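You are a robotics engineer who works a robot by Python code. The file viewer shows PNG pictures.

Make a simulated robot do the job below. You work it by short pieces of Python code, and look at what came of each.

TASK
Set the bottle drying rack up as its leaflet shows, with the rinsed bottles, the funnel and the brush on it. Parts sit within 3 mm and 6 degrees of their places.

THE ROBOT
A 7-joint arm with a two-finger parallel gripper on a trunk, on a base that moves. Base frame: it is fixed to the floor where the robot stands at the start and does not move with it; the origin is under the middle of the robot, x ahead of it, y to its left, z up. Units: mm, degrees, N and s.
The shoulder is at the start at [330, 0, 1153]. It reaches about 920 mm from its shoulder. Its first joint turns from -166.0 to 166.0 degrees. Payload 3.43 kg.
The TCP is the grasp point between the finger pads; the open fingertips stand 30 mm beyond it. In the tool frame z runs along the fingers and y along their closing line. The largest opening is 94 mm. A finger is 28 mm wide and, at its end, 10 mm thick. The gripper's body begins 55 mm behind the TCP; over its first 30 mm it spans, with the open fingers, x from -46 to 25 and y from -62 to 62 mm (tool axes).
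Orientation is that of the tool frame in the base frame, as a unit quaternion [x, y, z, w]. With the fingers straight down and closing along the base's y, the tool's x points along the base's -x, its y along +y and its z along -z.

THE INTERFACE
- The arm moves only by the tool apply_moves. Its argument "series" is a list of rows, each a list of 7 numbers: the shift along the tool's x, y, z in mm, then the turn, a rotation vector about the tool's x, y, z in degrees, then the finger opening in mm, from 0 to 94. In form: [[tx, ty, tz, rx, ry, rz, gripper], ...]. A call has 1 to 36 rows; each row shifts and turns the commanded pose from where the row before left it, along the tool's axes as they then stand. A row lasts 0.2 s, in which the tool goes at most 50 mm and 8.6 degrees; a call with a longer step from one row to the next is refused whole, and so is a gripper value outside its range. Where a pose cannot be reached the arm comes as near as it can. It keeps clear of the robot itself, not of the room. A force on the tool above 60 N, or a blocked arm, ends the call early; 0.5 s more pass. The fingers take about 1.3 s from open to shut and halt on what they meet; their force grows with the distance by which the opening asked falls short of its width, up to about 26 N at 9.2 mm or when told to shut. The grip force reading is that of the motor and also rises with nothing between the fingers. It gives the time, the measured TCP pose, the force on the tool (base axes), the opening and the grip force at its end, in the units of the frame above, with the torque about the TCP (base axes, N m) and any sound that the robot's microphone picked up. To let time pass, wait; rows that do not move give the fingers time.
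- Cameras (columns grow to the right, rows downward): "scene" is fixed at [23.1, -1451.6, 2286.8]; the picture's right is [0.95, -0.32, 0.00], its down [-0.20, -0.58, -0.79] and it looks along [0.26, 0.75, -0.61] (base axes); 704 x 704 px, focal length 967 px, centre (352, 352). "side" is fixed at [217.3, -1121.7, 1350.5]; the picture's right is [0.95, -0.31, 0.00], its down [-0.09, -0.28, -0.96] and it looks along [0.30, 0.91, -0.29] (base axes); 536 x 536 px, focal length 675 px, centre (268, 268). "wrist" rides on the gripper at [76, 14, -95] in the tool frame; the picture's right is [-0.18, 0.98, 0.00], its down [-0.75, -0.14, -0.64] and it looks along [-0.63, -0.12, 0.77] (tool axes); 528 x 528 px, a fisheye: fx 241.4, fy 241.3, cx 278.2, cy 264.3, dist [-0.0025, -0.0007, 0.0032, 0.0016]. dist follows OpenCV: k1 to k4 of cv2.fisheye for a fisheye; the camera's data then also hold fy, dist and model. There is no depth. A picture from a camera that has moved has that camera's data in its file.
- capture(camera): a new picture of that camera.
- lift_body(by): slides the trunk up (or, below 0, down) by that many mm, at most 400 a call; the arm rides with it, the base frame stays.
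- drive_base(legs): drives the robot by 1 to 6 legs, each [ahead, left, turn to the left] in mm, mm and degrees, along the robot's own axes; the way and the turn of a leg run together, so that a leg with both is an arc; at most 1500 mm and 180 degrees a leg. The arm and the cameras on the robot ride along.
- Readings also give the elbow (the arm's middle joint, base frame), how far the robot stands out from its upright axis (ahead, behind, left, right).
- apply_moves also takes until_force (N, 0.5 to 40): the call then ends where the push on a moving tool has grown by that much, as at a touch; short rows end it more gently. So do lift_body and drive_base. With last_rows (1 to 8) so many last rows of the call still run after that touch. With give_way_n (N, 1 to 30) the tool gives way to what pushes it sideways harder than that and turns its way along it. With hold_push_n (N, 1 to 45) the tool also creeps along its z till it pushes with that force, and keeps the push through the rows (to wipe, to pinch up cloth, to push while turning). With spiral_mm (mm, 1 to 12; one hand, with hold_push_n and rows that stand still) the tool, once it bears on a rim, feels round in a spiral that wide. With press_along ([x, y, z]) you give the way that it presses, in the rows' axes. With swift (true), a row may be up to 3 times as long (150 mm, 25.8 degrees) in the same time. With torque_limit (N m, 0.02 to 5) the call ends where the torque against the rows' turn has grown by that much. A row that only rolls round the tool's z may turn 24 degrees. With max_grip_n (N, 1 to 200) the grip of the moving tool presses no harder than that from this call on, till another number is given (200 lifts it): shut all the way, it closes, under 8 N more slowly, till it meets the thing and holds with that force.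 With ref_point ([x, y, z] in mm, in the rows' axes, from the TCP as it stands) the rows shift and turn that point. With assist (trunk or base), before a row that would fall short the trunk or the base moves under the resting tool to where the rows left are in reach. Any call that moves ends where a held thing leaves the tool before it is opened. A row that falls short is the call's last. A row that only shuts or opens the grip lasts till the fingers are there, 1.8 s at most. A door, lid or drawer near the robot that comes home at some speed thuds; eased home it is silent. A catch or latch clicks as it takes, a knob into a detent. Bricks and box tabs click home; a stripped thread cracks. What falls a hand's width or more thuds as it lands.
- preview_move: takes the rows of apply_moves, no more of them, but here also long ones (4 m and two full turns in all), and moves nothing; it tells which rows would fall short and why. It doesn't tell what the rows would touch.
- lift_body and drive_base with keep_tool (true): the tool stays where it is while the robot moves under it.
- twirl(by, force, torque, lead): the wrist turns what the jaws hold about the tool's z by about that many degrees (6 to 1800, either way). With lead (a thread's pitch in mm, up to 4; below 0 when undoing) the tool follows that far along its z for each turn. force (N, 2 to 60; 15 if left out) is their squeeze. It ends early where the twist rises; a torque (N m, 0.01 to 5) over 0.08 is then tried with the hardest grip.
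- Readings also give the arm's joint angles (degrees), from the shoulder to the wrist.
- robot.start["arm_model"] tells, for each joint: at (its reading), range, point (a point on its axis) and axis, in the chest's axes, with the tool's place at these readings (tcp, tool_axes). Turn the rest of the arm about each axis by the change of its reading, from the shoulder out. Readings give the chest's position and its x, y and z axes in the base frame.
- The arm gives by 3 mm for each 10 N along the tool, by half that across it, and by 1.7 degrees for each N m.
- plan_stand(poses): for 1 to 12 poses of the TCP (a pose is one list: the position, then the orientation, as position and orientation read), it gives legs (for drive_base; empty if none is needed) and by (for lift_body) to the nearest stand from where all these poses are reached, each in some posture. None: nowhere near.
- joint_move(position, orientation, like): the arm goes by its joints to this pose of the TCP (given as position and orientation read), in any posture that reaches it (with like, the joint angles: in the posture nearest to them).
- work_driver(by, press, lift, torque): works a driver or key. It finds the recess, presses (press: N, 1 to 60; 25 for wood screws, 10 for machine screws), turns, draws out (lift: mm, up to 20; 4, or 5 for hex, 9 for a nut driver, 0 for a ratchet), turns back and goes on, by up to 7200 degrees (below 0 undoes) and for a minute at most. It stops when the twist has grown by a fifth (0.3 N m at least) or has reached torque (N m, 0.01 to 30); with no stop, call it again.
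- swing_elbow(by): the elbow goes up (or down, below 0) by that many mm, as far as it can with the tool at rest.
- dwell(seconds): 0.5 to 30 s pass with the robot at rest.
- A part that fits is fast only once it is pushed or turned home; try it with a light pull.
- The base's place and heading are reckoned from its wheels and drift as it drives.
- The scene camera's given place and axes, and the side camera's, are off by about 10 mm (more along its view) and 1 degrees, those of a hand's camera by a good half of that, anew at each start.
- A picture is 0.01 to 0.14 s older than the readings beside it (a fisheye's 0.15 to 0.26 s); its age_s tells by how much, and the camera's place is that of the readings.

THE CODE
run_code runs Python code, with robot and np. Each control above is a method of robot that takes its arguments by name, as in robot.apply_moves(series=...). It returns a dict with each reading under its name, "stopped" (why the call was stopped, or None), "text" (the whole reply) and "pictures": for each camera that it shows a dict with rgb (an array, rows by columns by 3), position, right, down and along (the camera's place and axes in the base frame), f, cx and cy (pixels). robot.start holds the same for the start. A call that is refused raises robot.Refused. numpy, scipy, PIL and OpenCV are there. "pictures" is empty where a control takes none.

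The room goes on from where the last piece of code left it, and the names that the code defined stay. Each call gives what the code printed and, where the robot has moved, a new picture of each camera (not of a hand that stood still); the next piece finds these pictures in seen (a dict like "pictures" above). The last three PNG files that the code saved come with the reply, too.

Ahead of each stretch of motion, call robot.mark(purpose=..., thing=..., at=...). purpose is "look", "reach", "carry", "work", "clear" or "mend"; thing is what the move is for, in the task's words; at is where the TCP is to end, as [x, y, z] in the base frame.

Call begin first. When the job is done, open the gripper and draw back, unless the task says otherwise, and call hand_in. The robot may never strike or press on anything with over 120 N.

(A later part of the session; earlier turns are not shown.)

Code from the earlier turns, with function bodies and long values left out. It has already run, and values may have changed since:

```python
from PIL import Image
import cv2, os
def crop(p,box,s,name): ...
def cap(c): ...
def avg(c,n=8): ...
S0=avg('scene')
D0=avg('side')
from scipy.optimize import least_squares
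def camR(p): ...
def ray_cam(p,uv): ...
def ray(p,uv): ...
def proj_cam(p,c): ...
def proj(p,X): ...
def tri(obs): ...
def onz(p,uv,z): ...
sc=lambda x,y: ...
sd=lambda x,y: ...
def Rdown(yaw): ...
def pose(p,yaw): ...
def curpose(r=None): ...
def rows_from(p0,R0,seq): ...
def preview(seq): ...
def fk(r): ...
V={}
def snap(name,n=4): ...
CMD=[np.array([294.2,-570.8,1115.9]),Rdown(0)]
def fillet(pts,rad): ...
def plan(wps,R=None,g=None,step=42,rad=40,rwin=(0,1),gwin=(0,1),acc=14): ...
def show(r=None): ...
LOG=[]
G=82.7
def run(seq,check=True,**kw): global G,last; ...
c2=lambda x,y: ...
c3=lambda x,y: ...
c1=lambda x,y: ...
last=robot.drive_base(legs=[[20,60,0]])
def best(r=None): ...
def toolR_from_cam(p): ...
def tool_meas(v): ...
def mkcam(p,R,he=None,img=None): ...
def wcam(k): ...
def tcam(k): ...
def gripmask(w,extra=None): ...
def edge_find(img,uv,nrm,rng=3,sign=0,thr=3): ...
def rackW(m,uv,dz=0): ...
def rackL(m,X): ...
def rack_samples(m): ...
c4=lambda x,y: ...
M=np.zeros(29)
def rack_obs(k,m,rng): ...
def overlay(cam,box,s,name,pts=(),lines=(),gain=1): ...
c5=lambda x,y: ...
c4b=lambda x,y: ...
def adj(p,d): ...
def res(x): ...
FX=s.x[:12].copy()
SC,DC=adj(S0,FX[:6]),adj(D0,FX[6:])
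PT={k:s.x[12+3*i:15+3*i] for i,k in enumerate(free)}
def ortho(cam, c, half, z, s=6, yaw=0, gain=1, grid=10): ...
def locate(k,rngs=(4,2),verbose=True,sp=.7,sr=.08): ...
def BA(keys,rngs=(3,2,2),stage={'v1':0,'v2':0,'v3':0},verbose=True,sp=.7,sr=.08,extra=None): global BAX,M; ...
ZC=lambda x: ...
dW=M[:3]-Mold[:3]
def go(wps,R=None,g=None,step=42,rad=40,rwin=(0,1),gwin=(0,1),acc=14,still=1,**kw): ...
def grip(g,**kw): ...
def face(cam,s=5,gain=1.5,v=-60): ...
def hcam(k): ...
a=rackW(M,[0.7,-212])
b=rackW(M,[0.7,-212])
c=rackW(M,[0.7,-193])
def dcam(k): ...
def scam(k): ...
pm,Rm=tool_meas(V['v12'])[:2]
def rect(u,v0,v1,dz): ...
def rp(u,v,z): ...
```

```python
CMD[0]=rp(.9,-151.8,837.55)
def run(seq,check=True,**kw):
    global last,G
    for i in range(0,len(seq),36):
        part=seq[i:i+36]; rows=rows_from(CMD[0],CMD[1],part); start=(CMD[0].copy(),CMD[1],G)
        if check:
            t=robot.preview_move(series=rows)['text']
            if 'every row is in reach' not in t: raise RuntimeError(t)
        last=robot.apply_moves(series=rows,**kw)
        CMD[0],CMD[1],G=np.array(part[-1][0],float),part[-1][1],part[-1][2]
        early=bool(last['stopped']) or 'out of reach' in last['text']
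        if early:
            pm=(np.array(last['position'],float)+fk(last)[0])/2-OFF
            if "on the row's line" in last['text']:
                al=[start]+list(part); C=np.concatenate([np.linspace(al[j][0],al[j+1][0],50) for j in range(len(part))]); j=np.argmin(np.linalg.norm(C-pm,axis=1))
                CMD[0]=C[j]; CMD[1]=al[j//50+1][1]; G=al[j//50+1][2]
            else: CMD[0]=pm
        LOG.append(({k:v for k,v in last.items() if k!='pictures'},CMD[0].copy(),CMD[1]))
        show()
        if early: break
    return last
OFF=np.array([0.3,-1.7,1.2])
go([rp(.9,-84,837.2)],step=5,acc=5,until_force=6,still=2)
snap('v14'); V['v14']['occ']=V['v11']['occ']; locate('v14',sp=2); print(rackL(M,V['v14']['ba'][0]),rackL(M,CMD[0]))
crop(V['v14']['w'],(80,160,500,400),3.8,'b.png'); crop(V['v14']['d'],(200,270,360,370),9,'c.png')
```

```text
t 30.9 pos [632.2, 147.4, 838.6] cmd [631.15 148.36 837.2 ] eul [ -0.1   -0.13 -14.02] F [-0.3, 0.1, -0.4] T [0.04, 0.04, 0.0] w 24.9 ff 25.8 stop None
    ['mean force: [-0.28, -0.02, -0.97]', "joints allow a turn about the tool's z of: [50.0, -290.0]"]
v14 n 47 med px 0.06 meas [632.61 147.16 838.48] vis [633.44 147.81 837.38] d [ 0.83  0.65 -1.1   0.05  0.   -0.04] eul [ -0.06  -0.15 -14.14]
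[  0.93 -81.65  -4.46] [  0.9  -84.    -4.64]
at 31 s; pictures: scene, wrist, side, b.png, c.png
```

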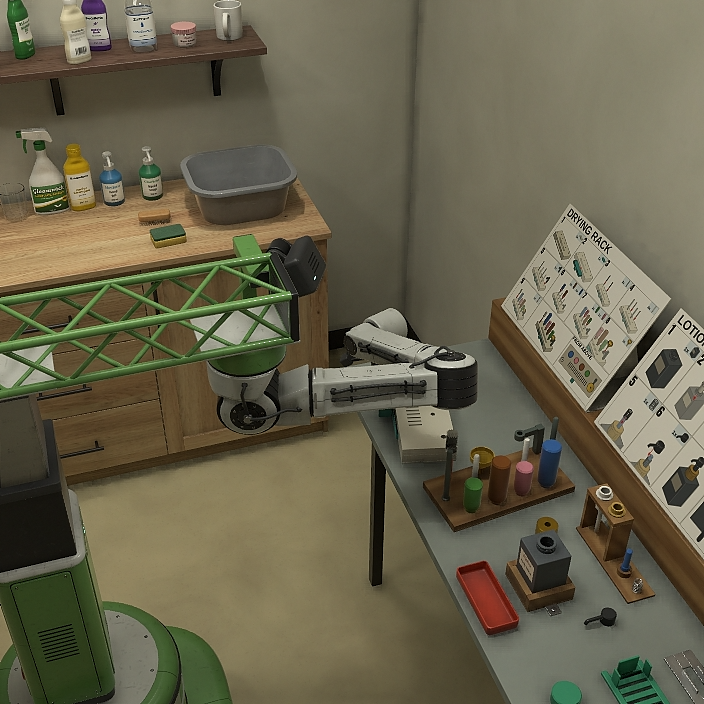

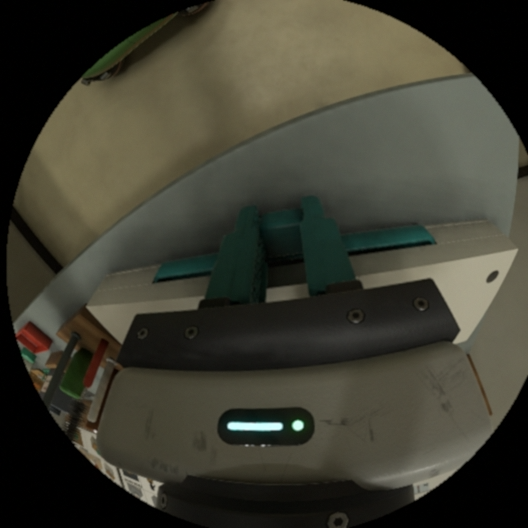

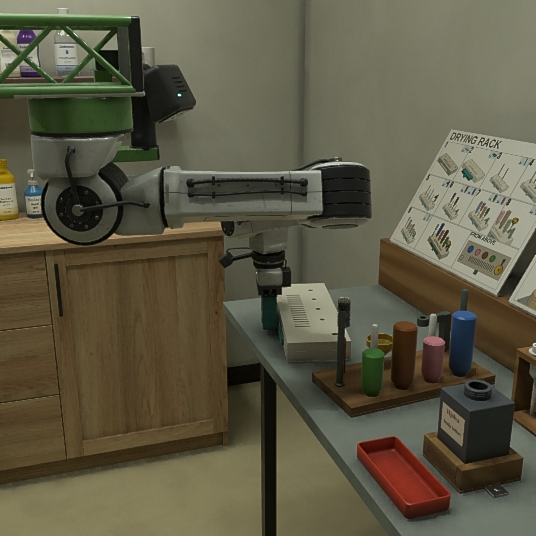

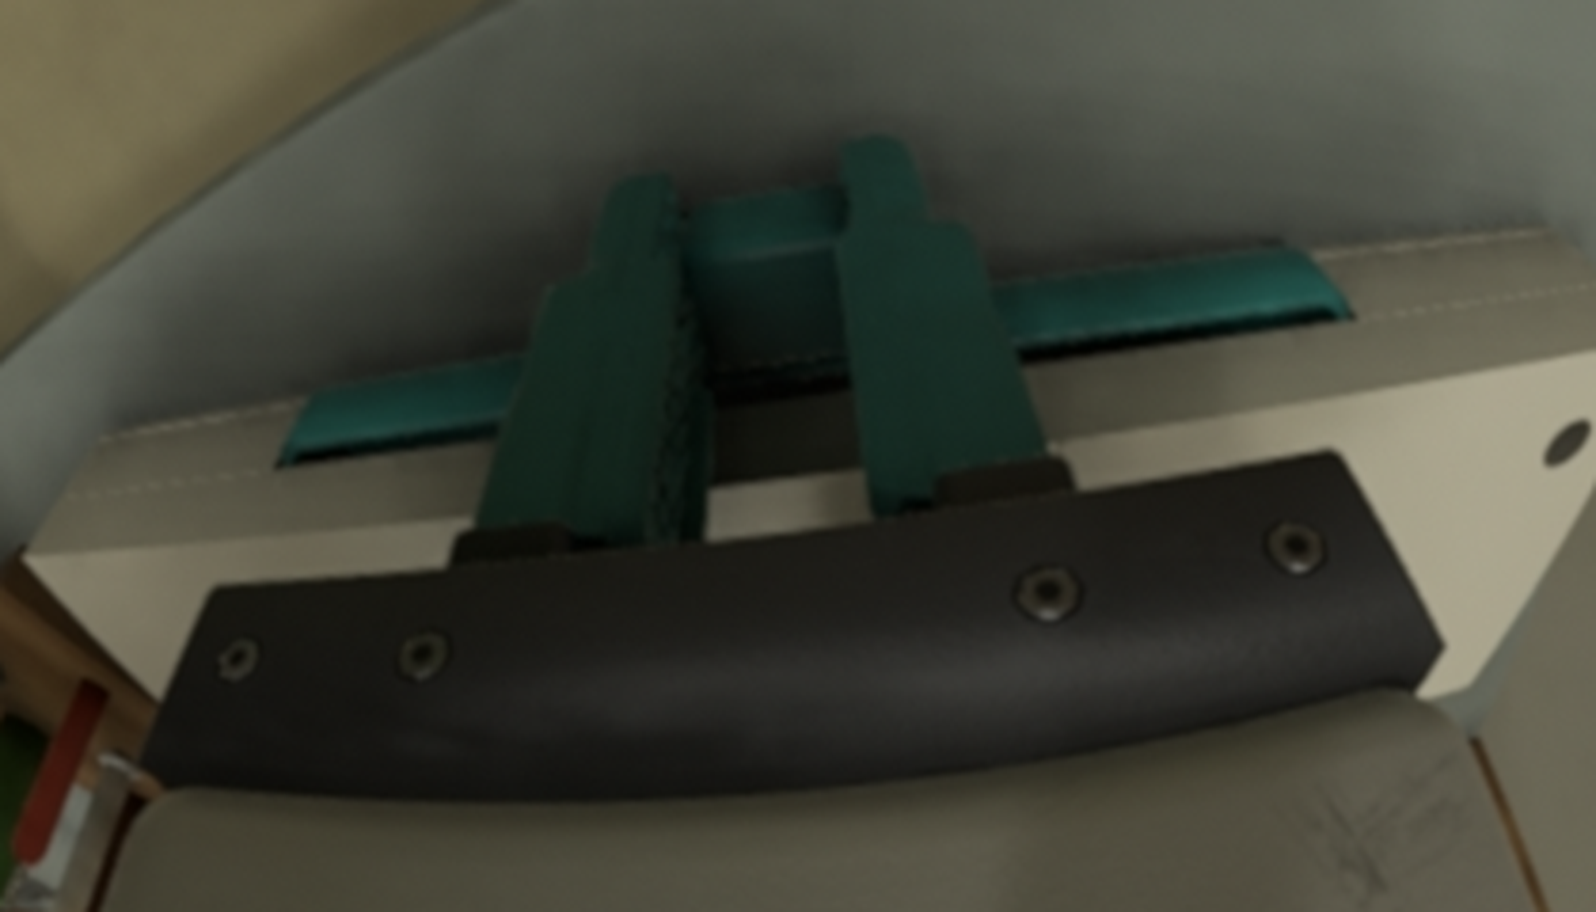

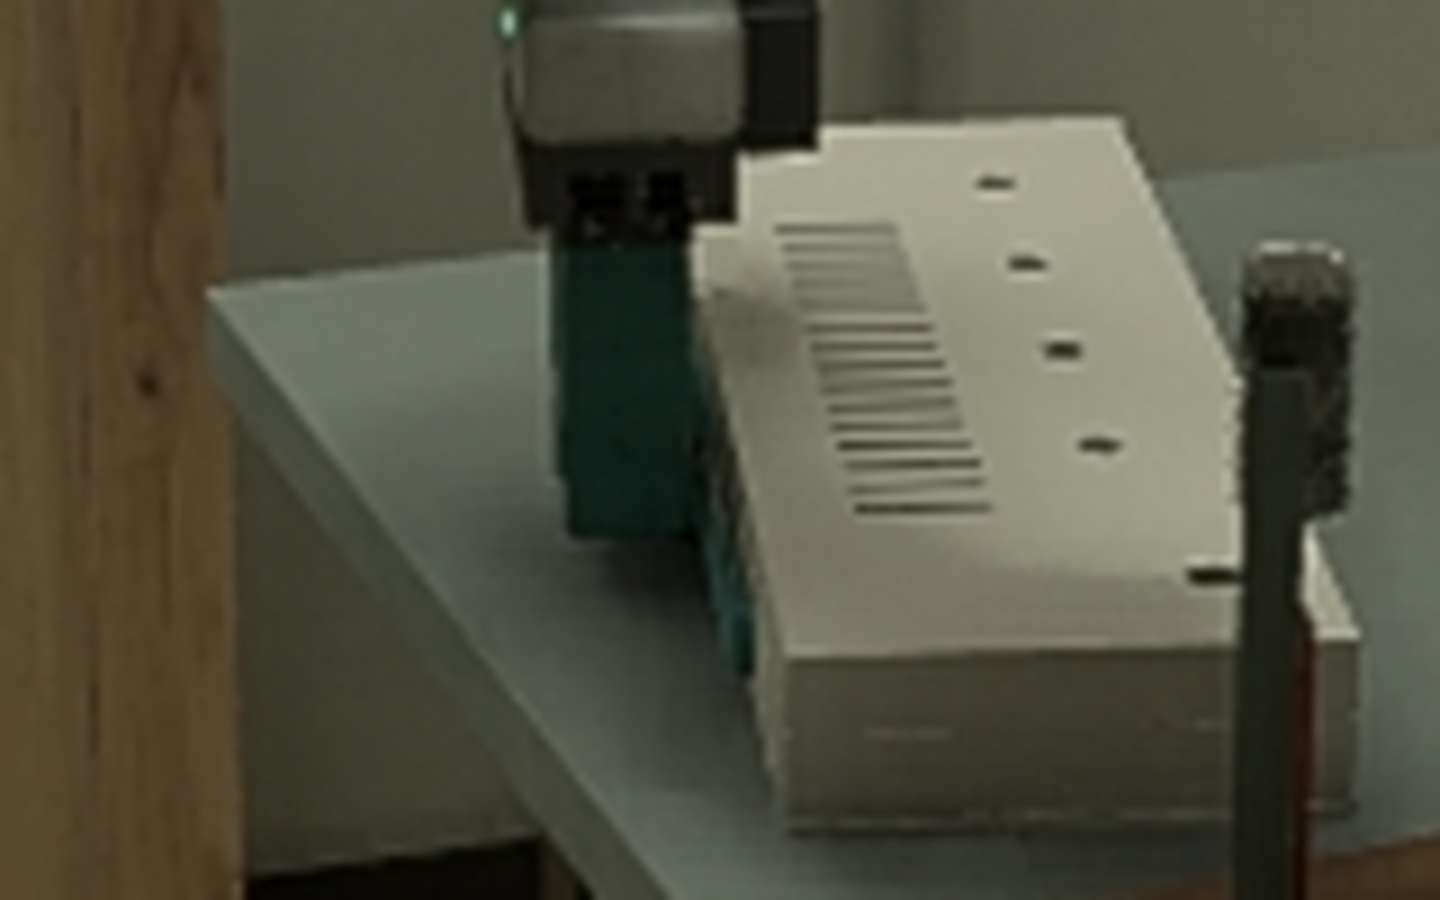

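```python
robot.mark(purpose='work',thing='drip tray of the drying rack',at=rp(0,-77,837).round().tolist())
go([rp(.6,-75.5,836.3)],step=1.5,acc=5,until_force=5,still=2)
snap('v15'); V['v15']['occ']=V['v11']['occ']; locate('v15',sp=2); print(rackL(M,V['v15']['ba'][0]),rackL(M,CMD[0]))
crop(V['v15']['w'],(80,160,500,400),3.8,'b.png'); crop(V['v15']['d'],(200,270,360,370),9,'c.png')
```

```text
t 32.9 pos [637.9, 145.2, 838.8] cmd [637.29 146.58 836.52] eul [ -0.1   -0.13 -14.02] F [-2.4, -0.4, 1.3] T [0.0, 0.06, -0.01] w 24.9 ff 25.6 stop stopped in row 7: the force on the tool changed by as much as was asked; the commanded pose now lies on the row's line, as far along as the tool got
    ["joints allow a turn about the tool's z of: [50.0, -290.0]", "stopped in row 7: the force on the tool changed by as much as was asked; the commanded pose now lies on the row's line, as far along as the tool got"]
v15 n 49 med px 0.07 meas [637.71 145.63 838.96] vis [639.22 146.78 837.16] d [ 1.51  1.15 -1.79  0.05  0.03 -0.05] eul [ -0.06  -0.11 -14.09]
[  1.34 -75.79  -4.68] [  0.67 -77.61  -5.32]
at 33 s; pictures: scene, wrist, side, b.png, c.png
```

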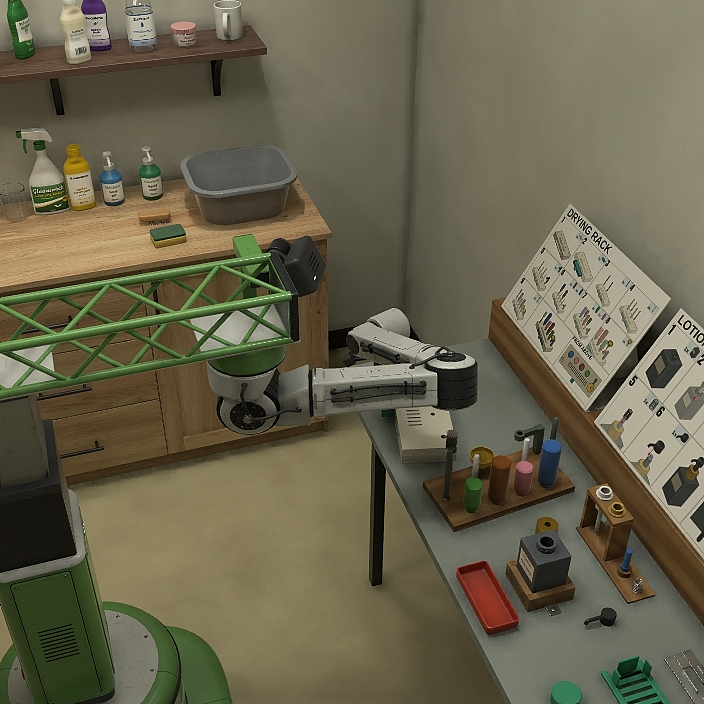

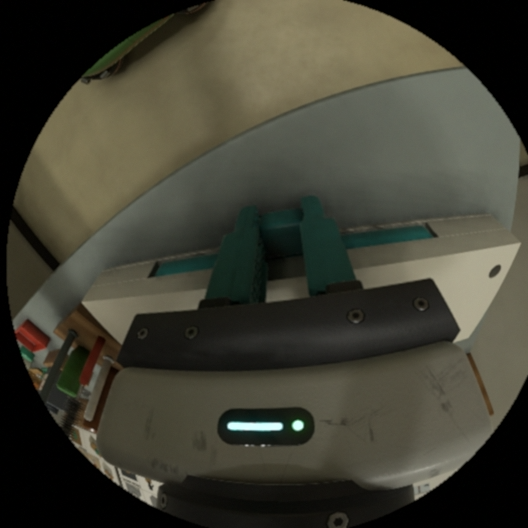

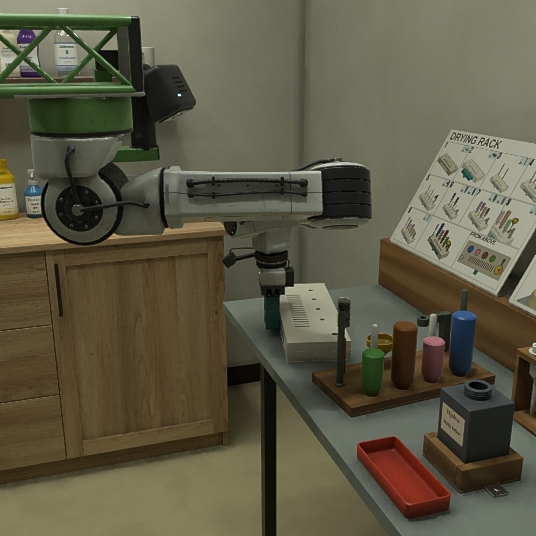

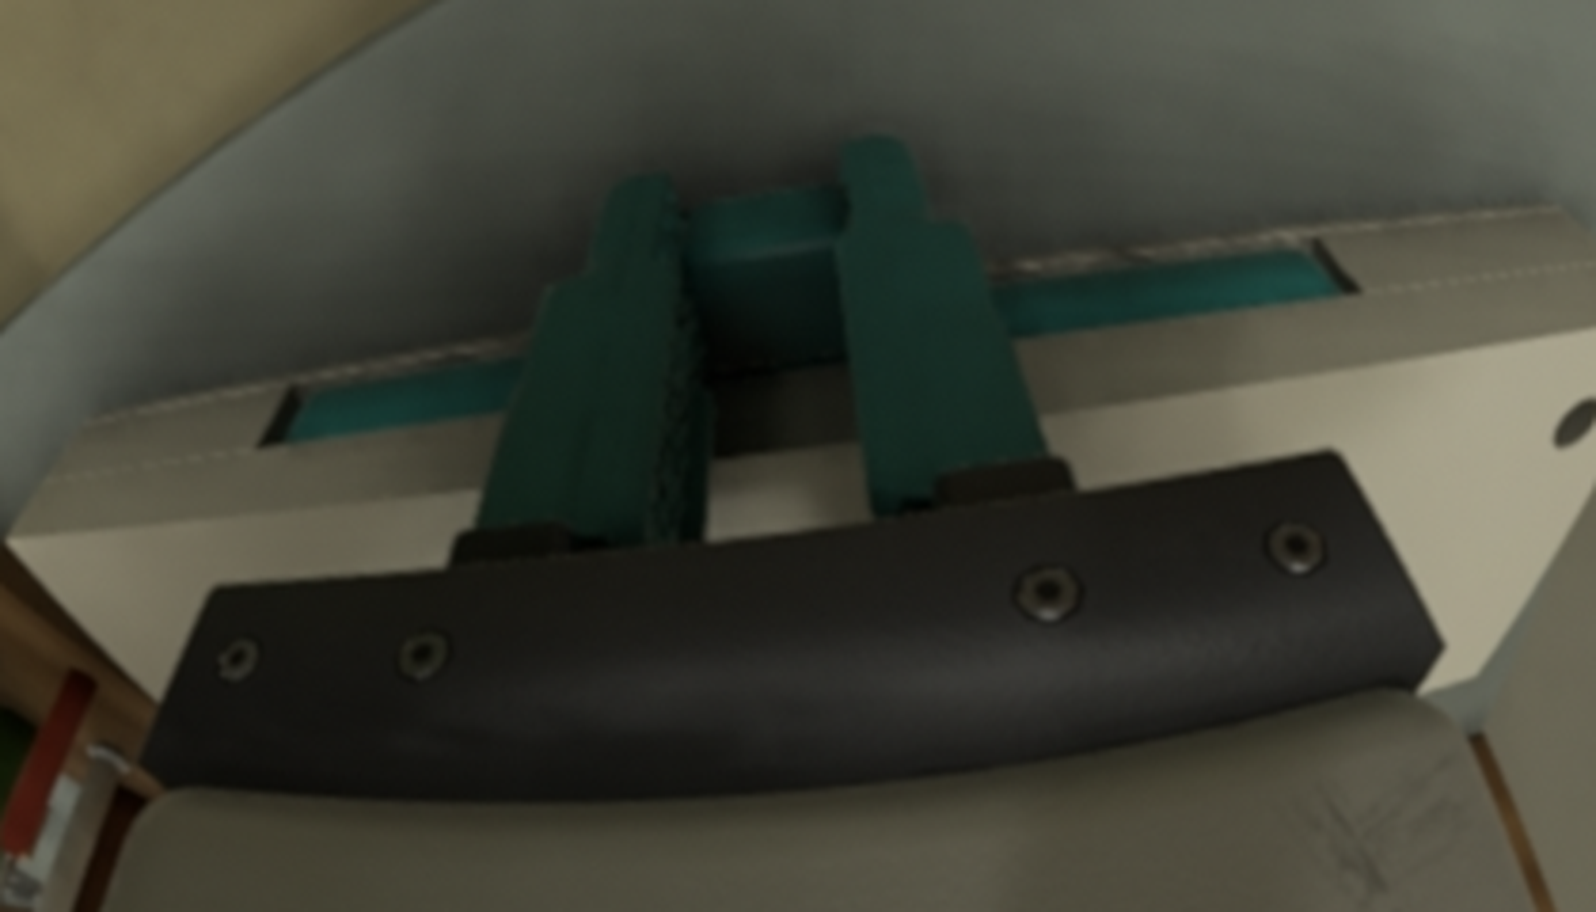

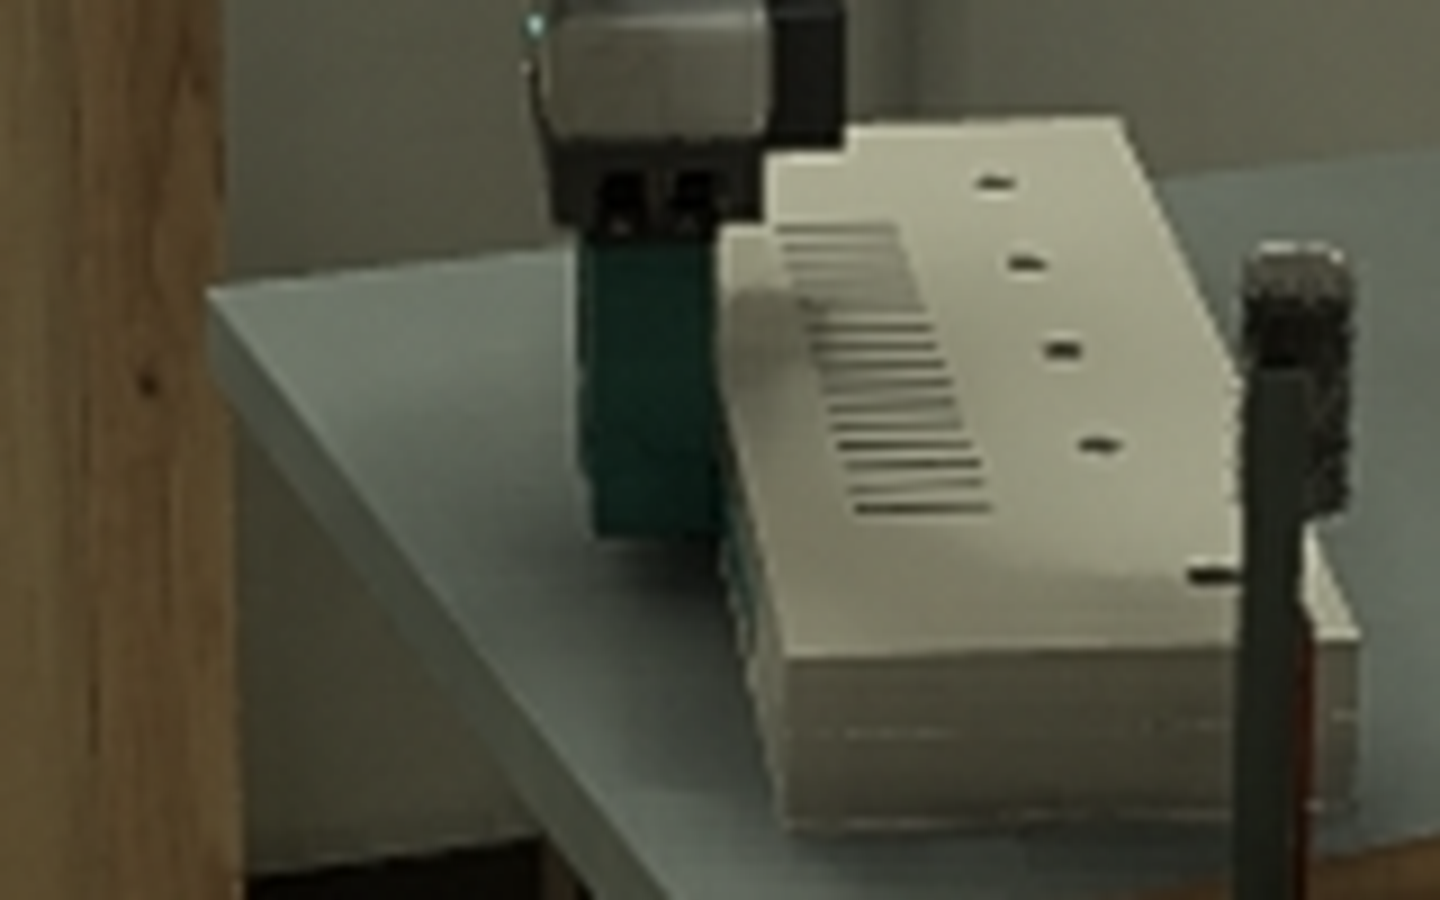

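```python
crop(D0,(450,232,516,286),18,'a.png'); crop(S0,(554,338,608,402),18,'b.png')
Image.fromarray(np.hstack([cv2.resize(V[k]['w']['rgb'][370:510,40:180],None,fx=3.6,fy=3.6,interpolation=cv2.INTER_CUBIC) for k in ('v5','v7','v9')])).save('c.png')
print(np.abs(V['v15']['d']['f32'][335:365,282:335]-D0['f32'][335:365,282:335]).mean())
```

```text
22.052464
at 33 s; pictures: a.png, b.png, c.png
```

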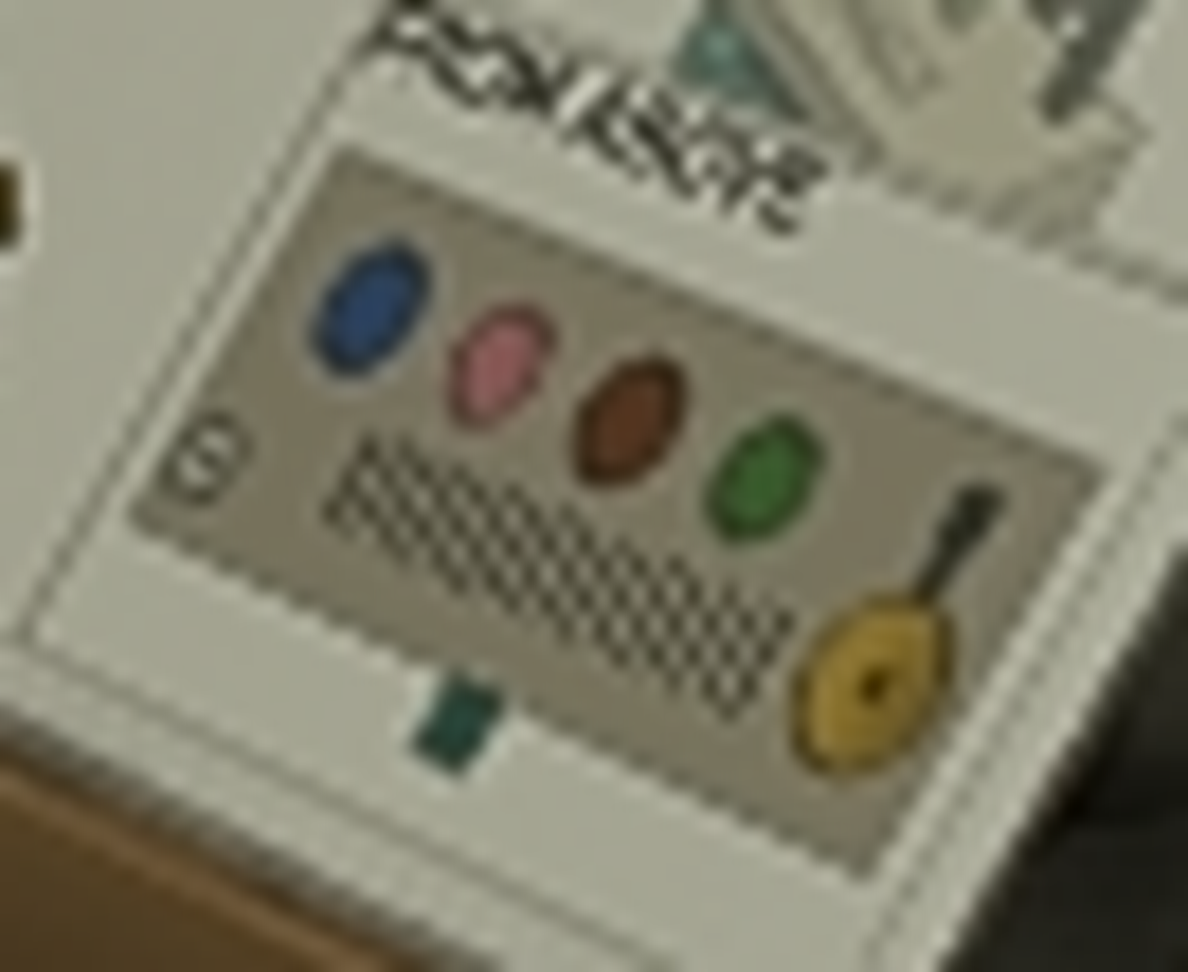

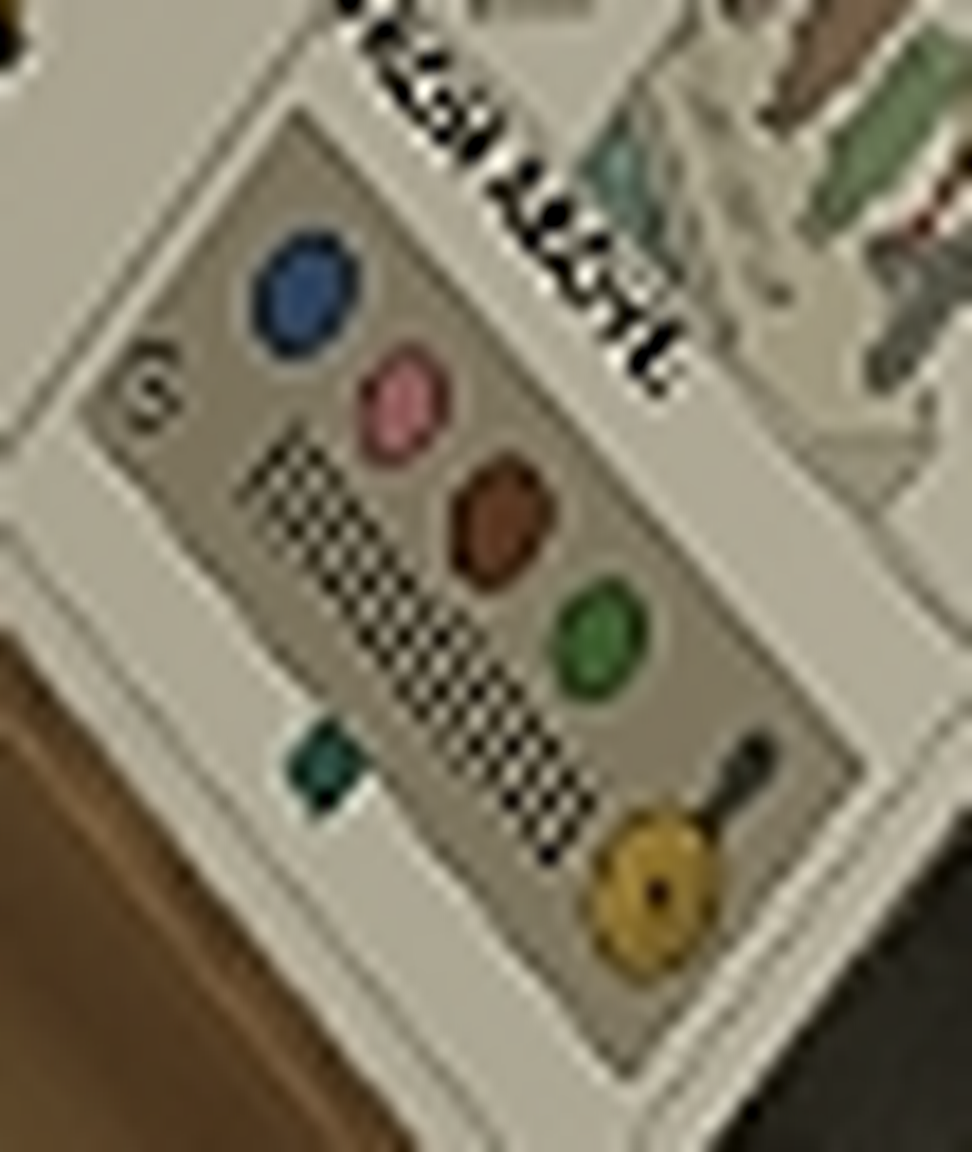

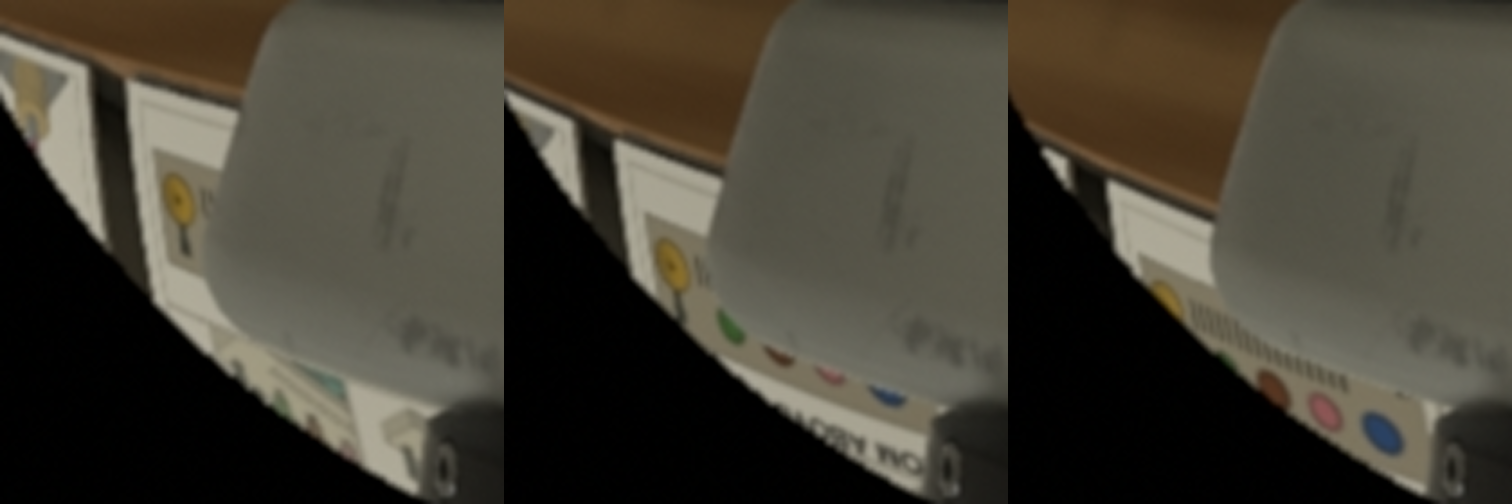

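```python
robot.mark(purpose='clear',thing='drip tray of the drying rack',at=rp(0,-86,900).round().tolist())
q=rp(.7,-78.6,836.2); run([(q,CMD[1],0),(q,CMD[1],36)],check=False)
robot.mark(purpose='reach',thing='first long peg',at=[654,-168,927])
go([rp(.7,-86,890),[636,70,1003],[653,-167.5,1003]],R=0,g=30,rad=[35,60],rwin=(.15,.9),gwin=(.3,.6),still=2)
snap('p1'); locate('p1',sp=2)
crop(V['p1']['w'],(130,100,528,330),4,'a.png')
```

```text
t 33.8 pos [637.1, 146.9, 837.6] cmd [636.34 146.84 836.2 ] eul [ -0.1   -0.13 -14.02] F [0.1, 0.4, -0.4] T [-0.02, -0.01, -0.01] w 36.0 ff 0.0 stop None
    ["joints allow a turn about the tool's z of: [50.0, -290.0]"]
t 36.9 pos [652.8, -169.0, 1004.4] cmd [ 653.  -167.5 1003. ] eul [-0.23  0.    0.23] F [0.8, 0.9, -0.6] T [-0.01, 0.01, -0.01] w 30.2 ff 0.1 stop None
    ['mean force: [-0.25, -0.45, -0.23]', "joints allow a turn about the tool's z of: [100.0, -240.0]"]
p1 n 196 med px 0.08 meas [ 652.51 -168.38 1004.42] vis [ 653.41 -167.16 1003.49] d [ 0.9   1.22 -0.93  0.09 -0.07  0.04] eul [-0.1  -0.04  0.24]
at 37 s; pictures: scene, wrist, side, a.png
```

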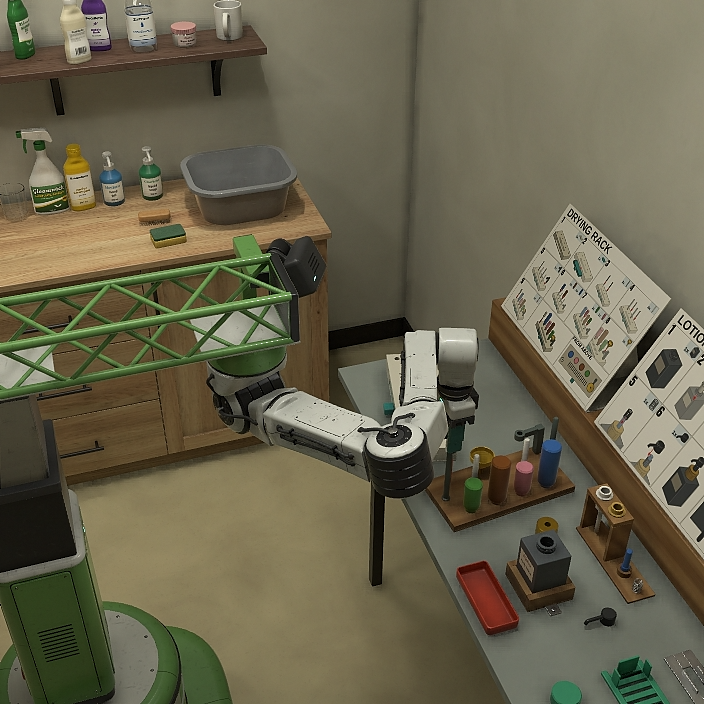

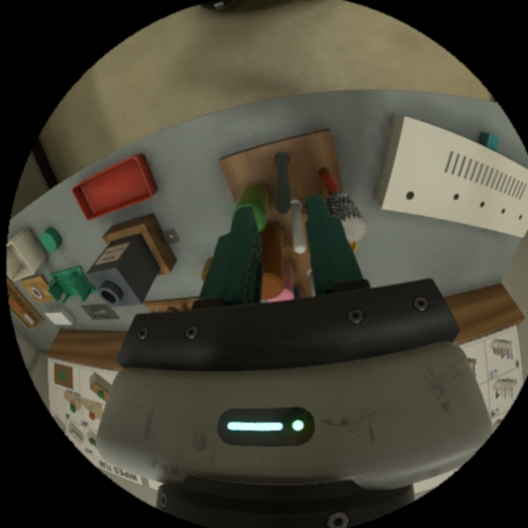

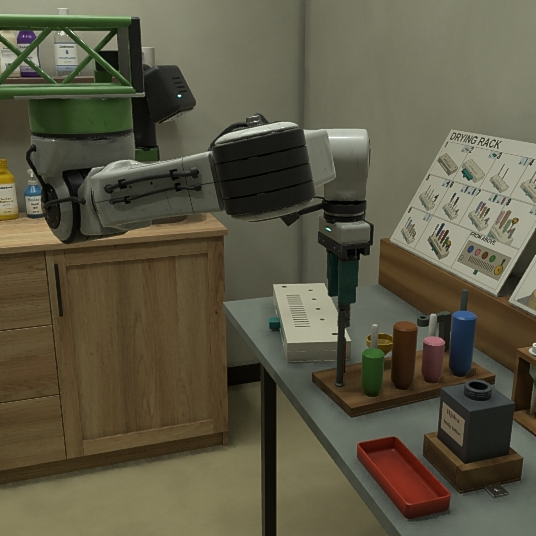

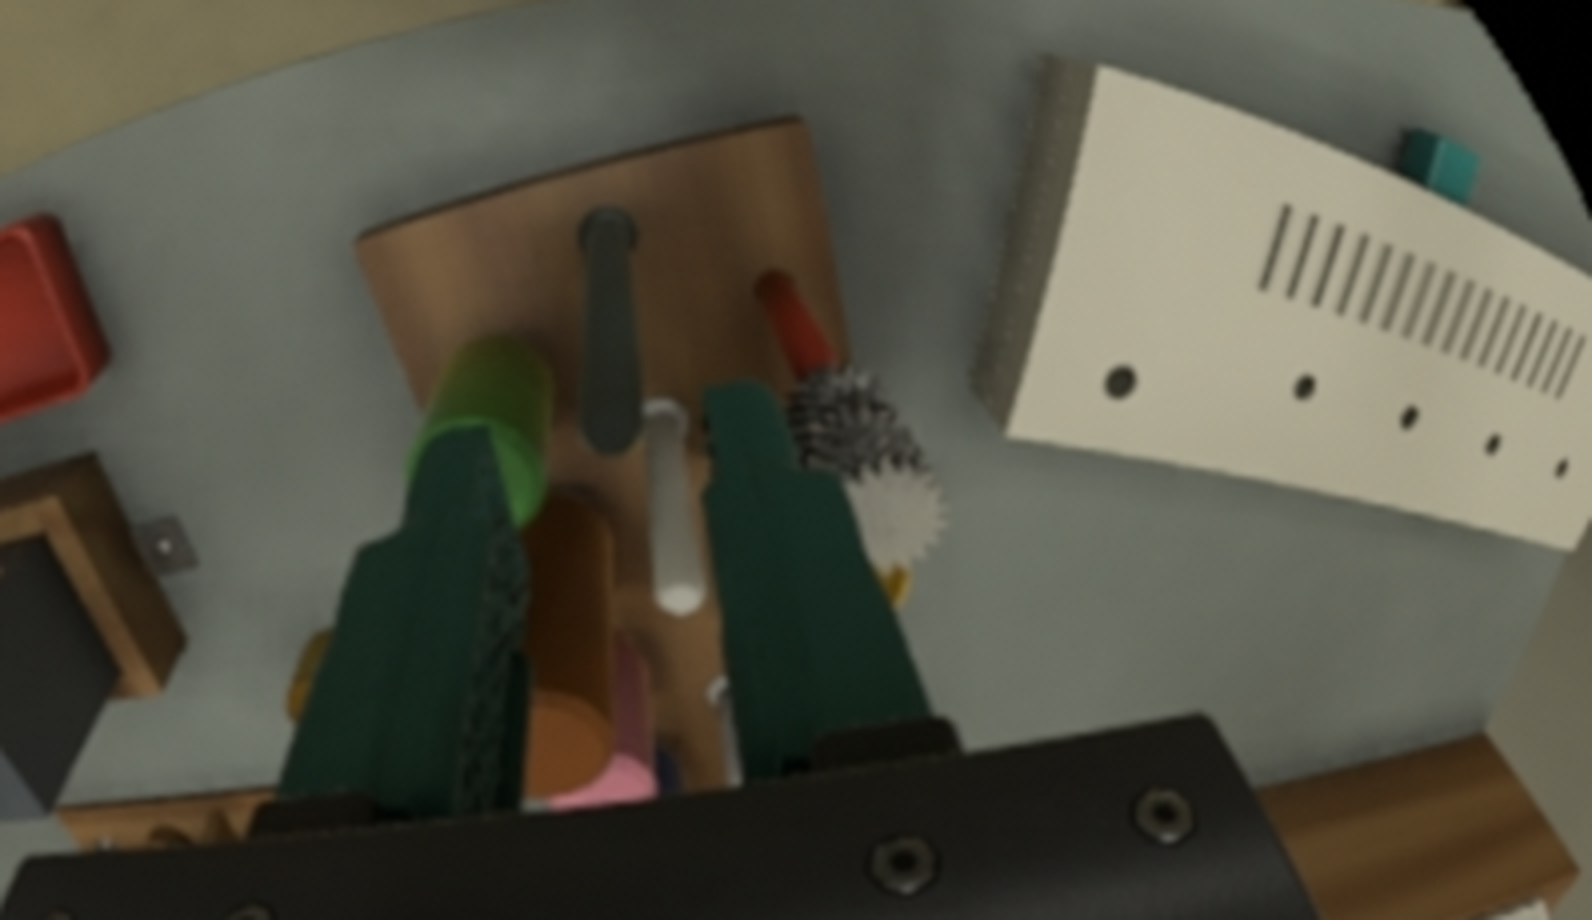

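```python
def cyl_pts(cam,c,zs,zref):
    # c = x,y,tiltx,tilty,r ; silhouette points on both sides
    ax=np.array([c[2],c[3],1.]); A=np.array([c[0],c[1],zref])+np.outer(np.asarray(zs)-zref,ax); a=ax/np.linalg.norm(ax)
    d=cam['position']-A; d-=np.outer(d@a,a); D=np.linalg.norm(d,axis=1)[:,None]; d/=D; s=np.cross(a,d); k=c[4]/D
    return np.concatenate([A+c[4]*(k*d+np.sqrt(1-k*k)*s),A+c[4]*(k*d-np.sqrt(1-k*k)*s)]),np.concatenate([s,-s]),a
def fit_cyl(views,c0,zref,tilt=.002,rs=2.,xs=5.,rngs=(3,2,1.5),verbose=True,name=''):
    # views: (cam, z0, z1, mask or None, sigma px)
    c=np.array(c0,float); c0=c.copy()
    for rng in rngs:
        obs=[]
        for cam,z0,z1,mk,sg in views:
            zs=np.linspace(z0,z1,16); X,s,a=cyl_pts(cam,c,zs,zref); uv=proj(cam,X); tg=proj(cam,X+.1*a)-uv
            n=np.c_[tg[:,1],-tg[:,0]]; n/=np.linalg.norm(n,axis=1)[:,None]; n*=np.sign(((proj(cam,X+.1*s)-uv)*n).sum(1))[:,None]
            e,ok=edge_find(cam['f32'],uv,n,rng,0,2.5)
            if mk is not None: ui=np.clip(uv.round().astype(int),0,527); ok&=mk[ui[:,1],ui[:,0]]==0
            obs.append((cam,zs,ok,e,n,sg))
        def res(c,split=False):
            o=[((proj(cam,cyl_pts(cam,c,zs,zref)[0])-e)*n).sum(1)[ok]/sg for cam,zs,ok,e,n,sg in obs]+[(c-c0)/np.r_[xs*np.ones(2),tilt*np.ones(2),rs]]
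            return o if split else np.concatenate(o)
        s=least_squares(res,c,loss='cauchy',x_scale=[1,1,.01,.01,1]); c=s.x
    if verbose:
        sd_=np.sqrt(np.diag(np.linalg.pinv(s.jac.T@s.jac)))
        print(name,'xy',c[:2],'tilt deg',np.degrees(c[2:4]),'r %.2f'%c[4],'sd',sd_[:2],[(len(o),round(float(np.median(np.abs(o)))*ob[5],2) if len(o) else 0) for o,ob in zip(res(c,True),obs)])
    return c
def wv(k,z0,z1,sg=.3): return (wcam(k),z0,z1,gripmask(V[k]['r']['width']),sg)
def circ(c,z,r,zref=None):
    t=np.linspace(0,2*np.pi,40); dz=0 if zref is None else z-zref
    return np.c_[c[0]+(c[2]*dz if zref is not None else 0)+r*np.cos(t),c[1]+(c[3]*dz if zref is not None else 0)+r*np.sin(t),z+0*t]
cL1=fit_cyl([wv('p1',835,945),wv('v3',830,940),wv('v2',850,945),(dcam('v0'),830,940,None,.5)],[654.2,-167.7,0,0,5],885,tilt=.02,name='L1')
cS1=fit_cyl([wv('p1',835,910),wv('v3',830,910),wv('v4',830,910),wv('v2',835,910)],[718.9,-161.7,0,0,5],885,tilt=.02,name='S1')
cS2=fit_cyl([wv('v4',830,910),wv('v2',830,910)],[839,-151,0,0,5],885,tilt=.02,name='S2')
ims=[]
for k,box in (('p1',(255,140,315,225)),('v2',(257,95,317,180)),('v3',(40,100,160,185))):
    overlay(wcam(k),box,7,'t.png',lines=[circ(cL1,952,cL1[4],885),circ(cL1,818,8,885)],gain=1.6); ims.append(np.array(Image.open('t.png')))
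os.remove('t.png'); Image.fromarray(np.hstack(ims)).save('a.png')
```

```text
L1 xy [ 655.26 -167.31] tilt deg [-0.54  0.19] r 5.87 sd [0.08 0.08] [(28, 0.21), (32, 0.11), (27, 0.07), (32, 0.5)]
code32:6: RuntimeWarning: invalid value encountered in sqrt
  return np.concatenate([A+c[4]*(k*d+np.sqrt(1-k*k)*s),A+c[4]*(k*d-np.sqrt(1-k*k)*s)]),np.concatenate([s,-s]),a
S1 xy [ 719.64 -161.31] tilt deg [0.22 0.38] r 6.23 sd [0.07 0.07] [(10, 0.1), (32, 0.08), (24, 0.13), (31, 0.08)]
S2 xy [ 839.05 -150.53] tilt deg [ 0.24 -0.02] r 6.12 sd [0.17 0.14] [(29, 0.16), (31, 0.26)]
at 37 s; pictures: a.png
```

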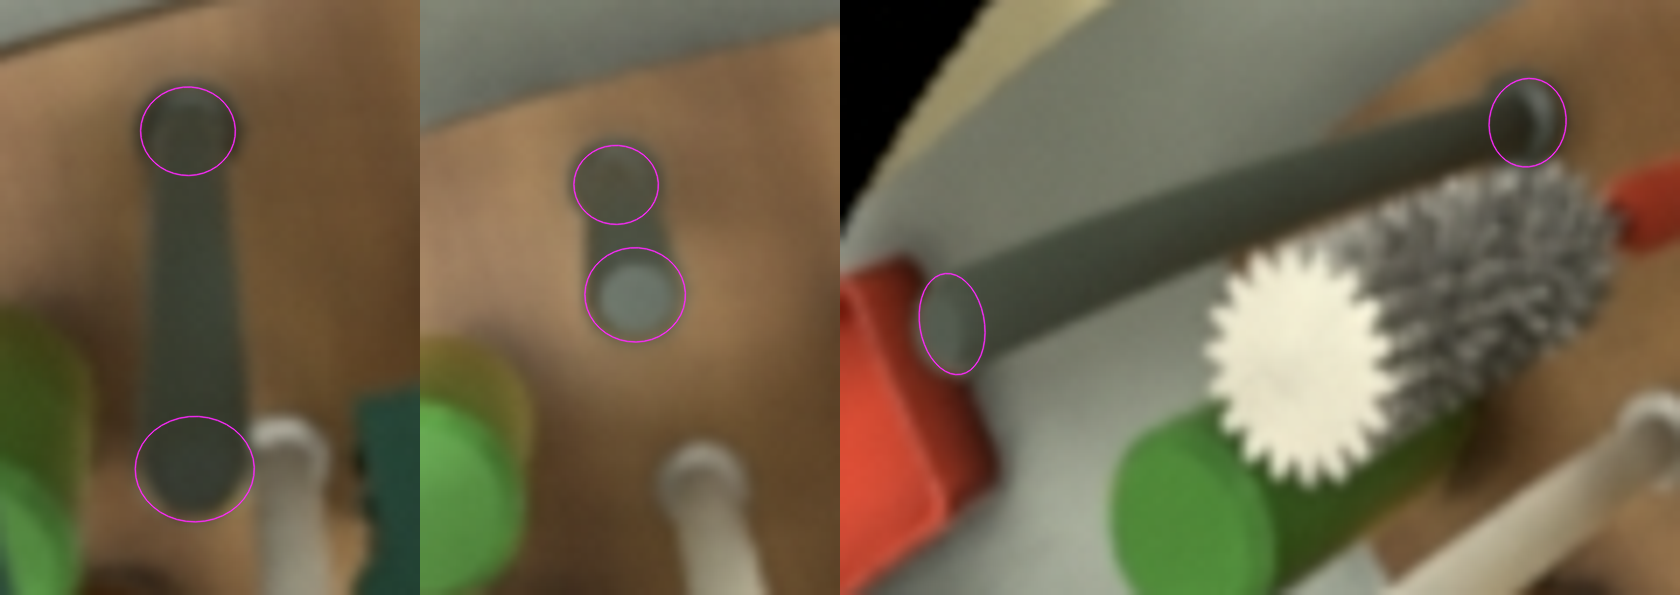

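```python
go([[654.6,-167.6,927]],g=24,gwin=(.5,.9),acc=10,still=0)
grip(0); snap('p2'); locate('p2',sp=2)
robot.mark(purpose='carry',thing='first long peg',at=rp(122,22,955).round().tolist())
go([CMD[0]+[0,0,75]],acc=7,still=2)
snap('p3'); locate('p3',sp=2)
Image.fromarray(np.hstack([cv2.resize(np.clip(V[k]['w']['f32'][150:310,235:335]*1.6,0,255).astype(np.uint8),None,fx=7,fy=7,interpolation=cv2.INTER_CUBIC) for k in ('p2','p3')])).save('a.png')
crop(V['p3']['d'],(300,260,400,400),8,'b.png')
```

```text
t 38.5 pos [657.0, -169.1, 929.4] cmd [ 654.6 -167.6  927. ] eul [-0.23  0.11  0.11] F [0.5, -1.2, 0.5] T [-0.01, 0.04, -0.05] w 24.0 ff 0.0 stop None
    ["joints allow a turn about the tool's z of: [100.0, -240.0]"]
t 39.8 pos [655.8, -168.5, 928.8] cmd [ 654.6 -167.6  927. ] eul [-0.11  0.    0.23] F [0.2, 0.1, 1.0] T [0.17, -0.03, 0.01] w 11.1 ff 26.1 stop None
    ['mean force: [0.32, 0.37, 0.09]', "joints allow a turn about the tool's z of: [100.0, -240.0]"]
p2 n 114 med px 0.08 meas [ 655.6  -168.6   929.52] vis [ 656.44 -167.67  928.53] d [ 0.84  0.93 -0.98 -0.01 -0.03  0.01] eul [-0.06 -0.01  0.23]
t 41.7 pos [655.2, -169.4, 1004.4] cmd [ 654.6 -167.6 1002. ] eul [-0.23  0.12  0.23] F [-0.2, 1.0, -0.6] T [0.01, 0.04, 0.0] w 10.6 ff 26.0 stop None
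    ['mean force: [0.18, 0.16, 0.12]', "joints allow a turn about the tool's z of: [100.0, -240.0]"]
p3 n 196 med px 0.07 meas [ 655.13 -169.35 1004.65] vis [ 655.41 -168.12 1004.05] d [ 0.28  1.23 -0.6   0.05 -0.03 -0.  ] eul [-0.18  0.06  0.21]
at 42 s; pictures: scene, wrist, side, a.png, b.png
```

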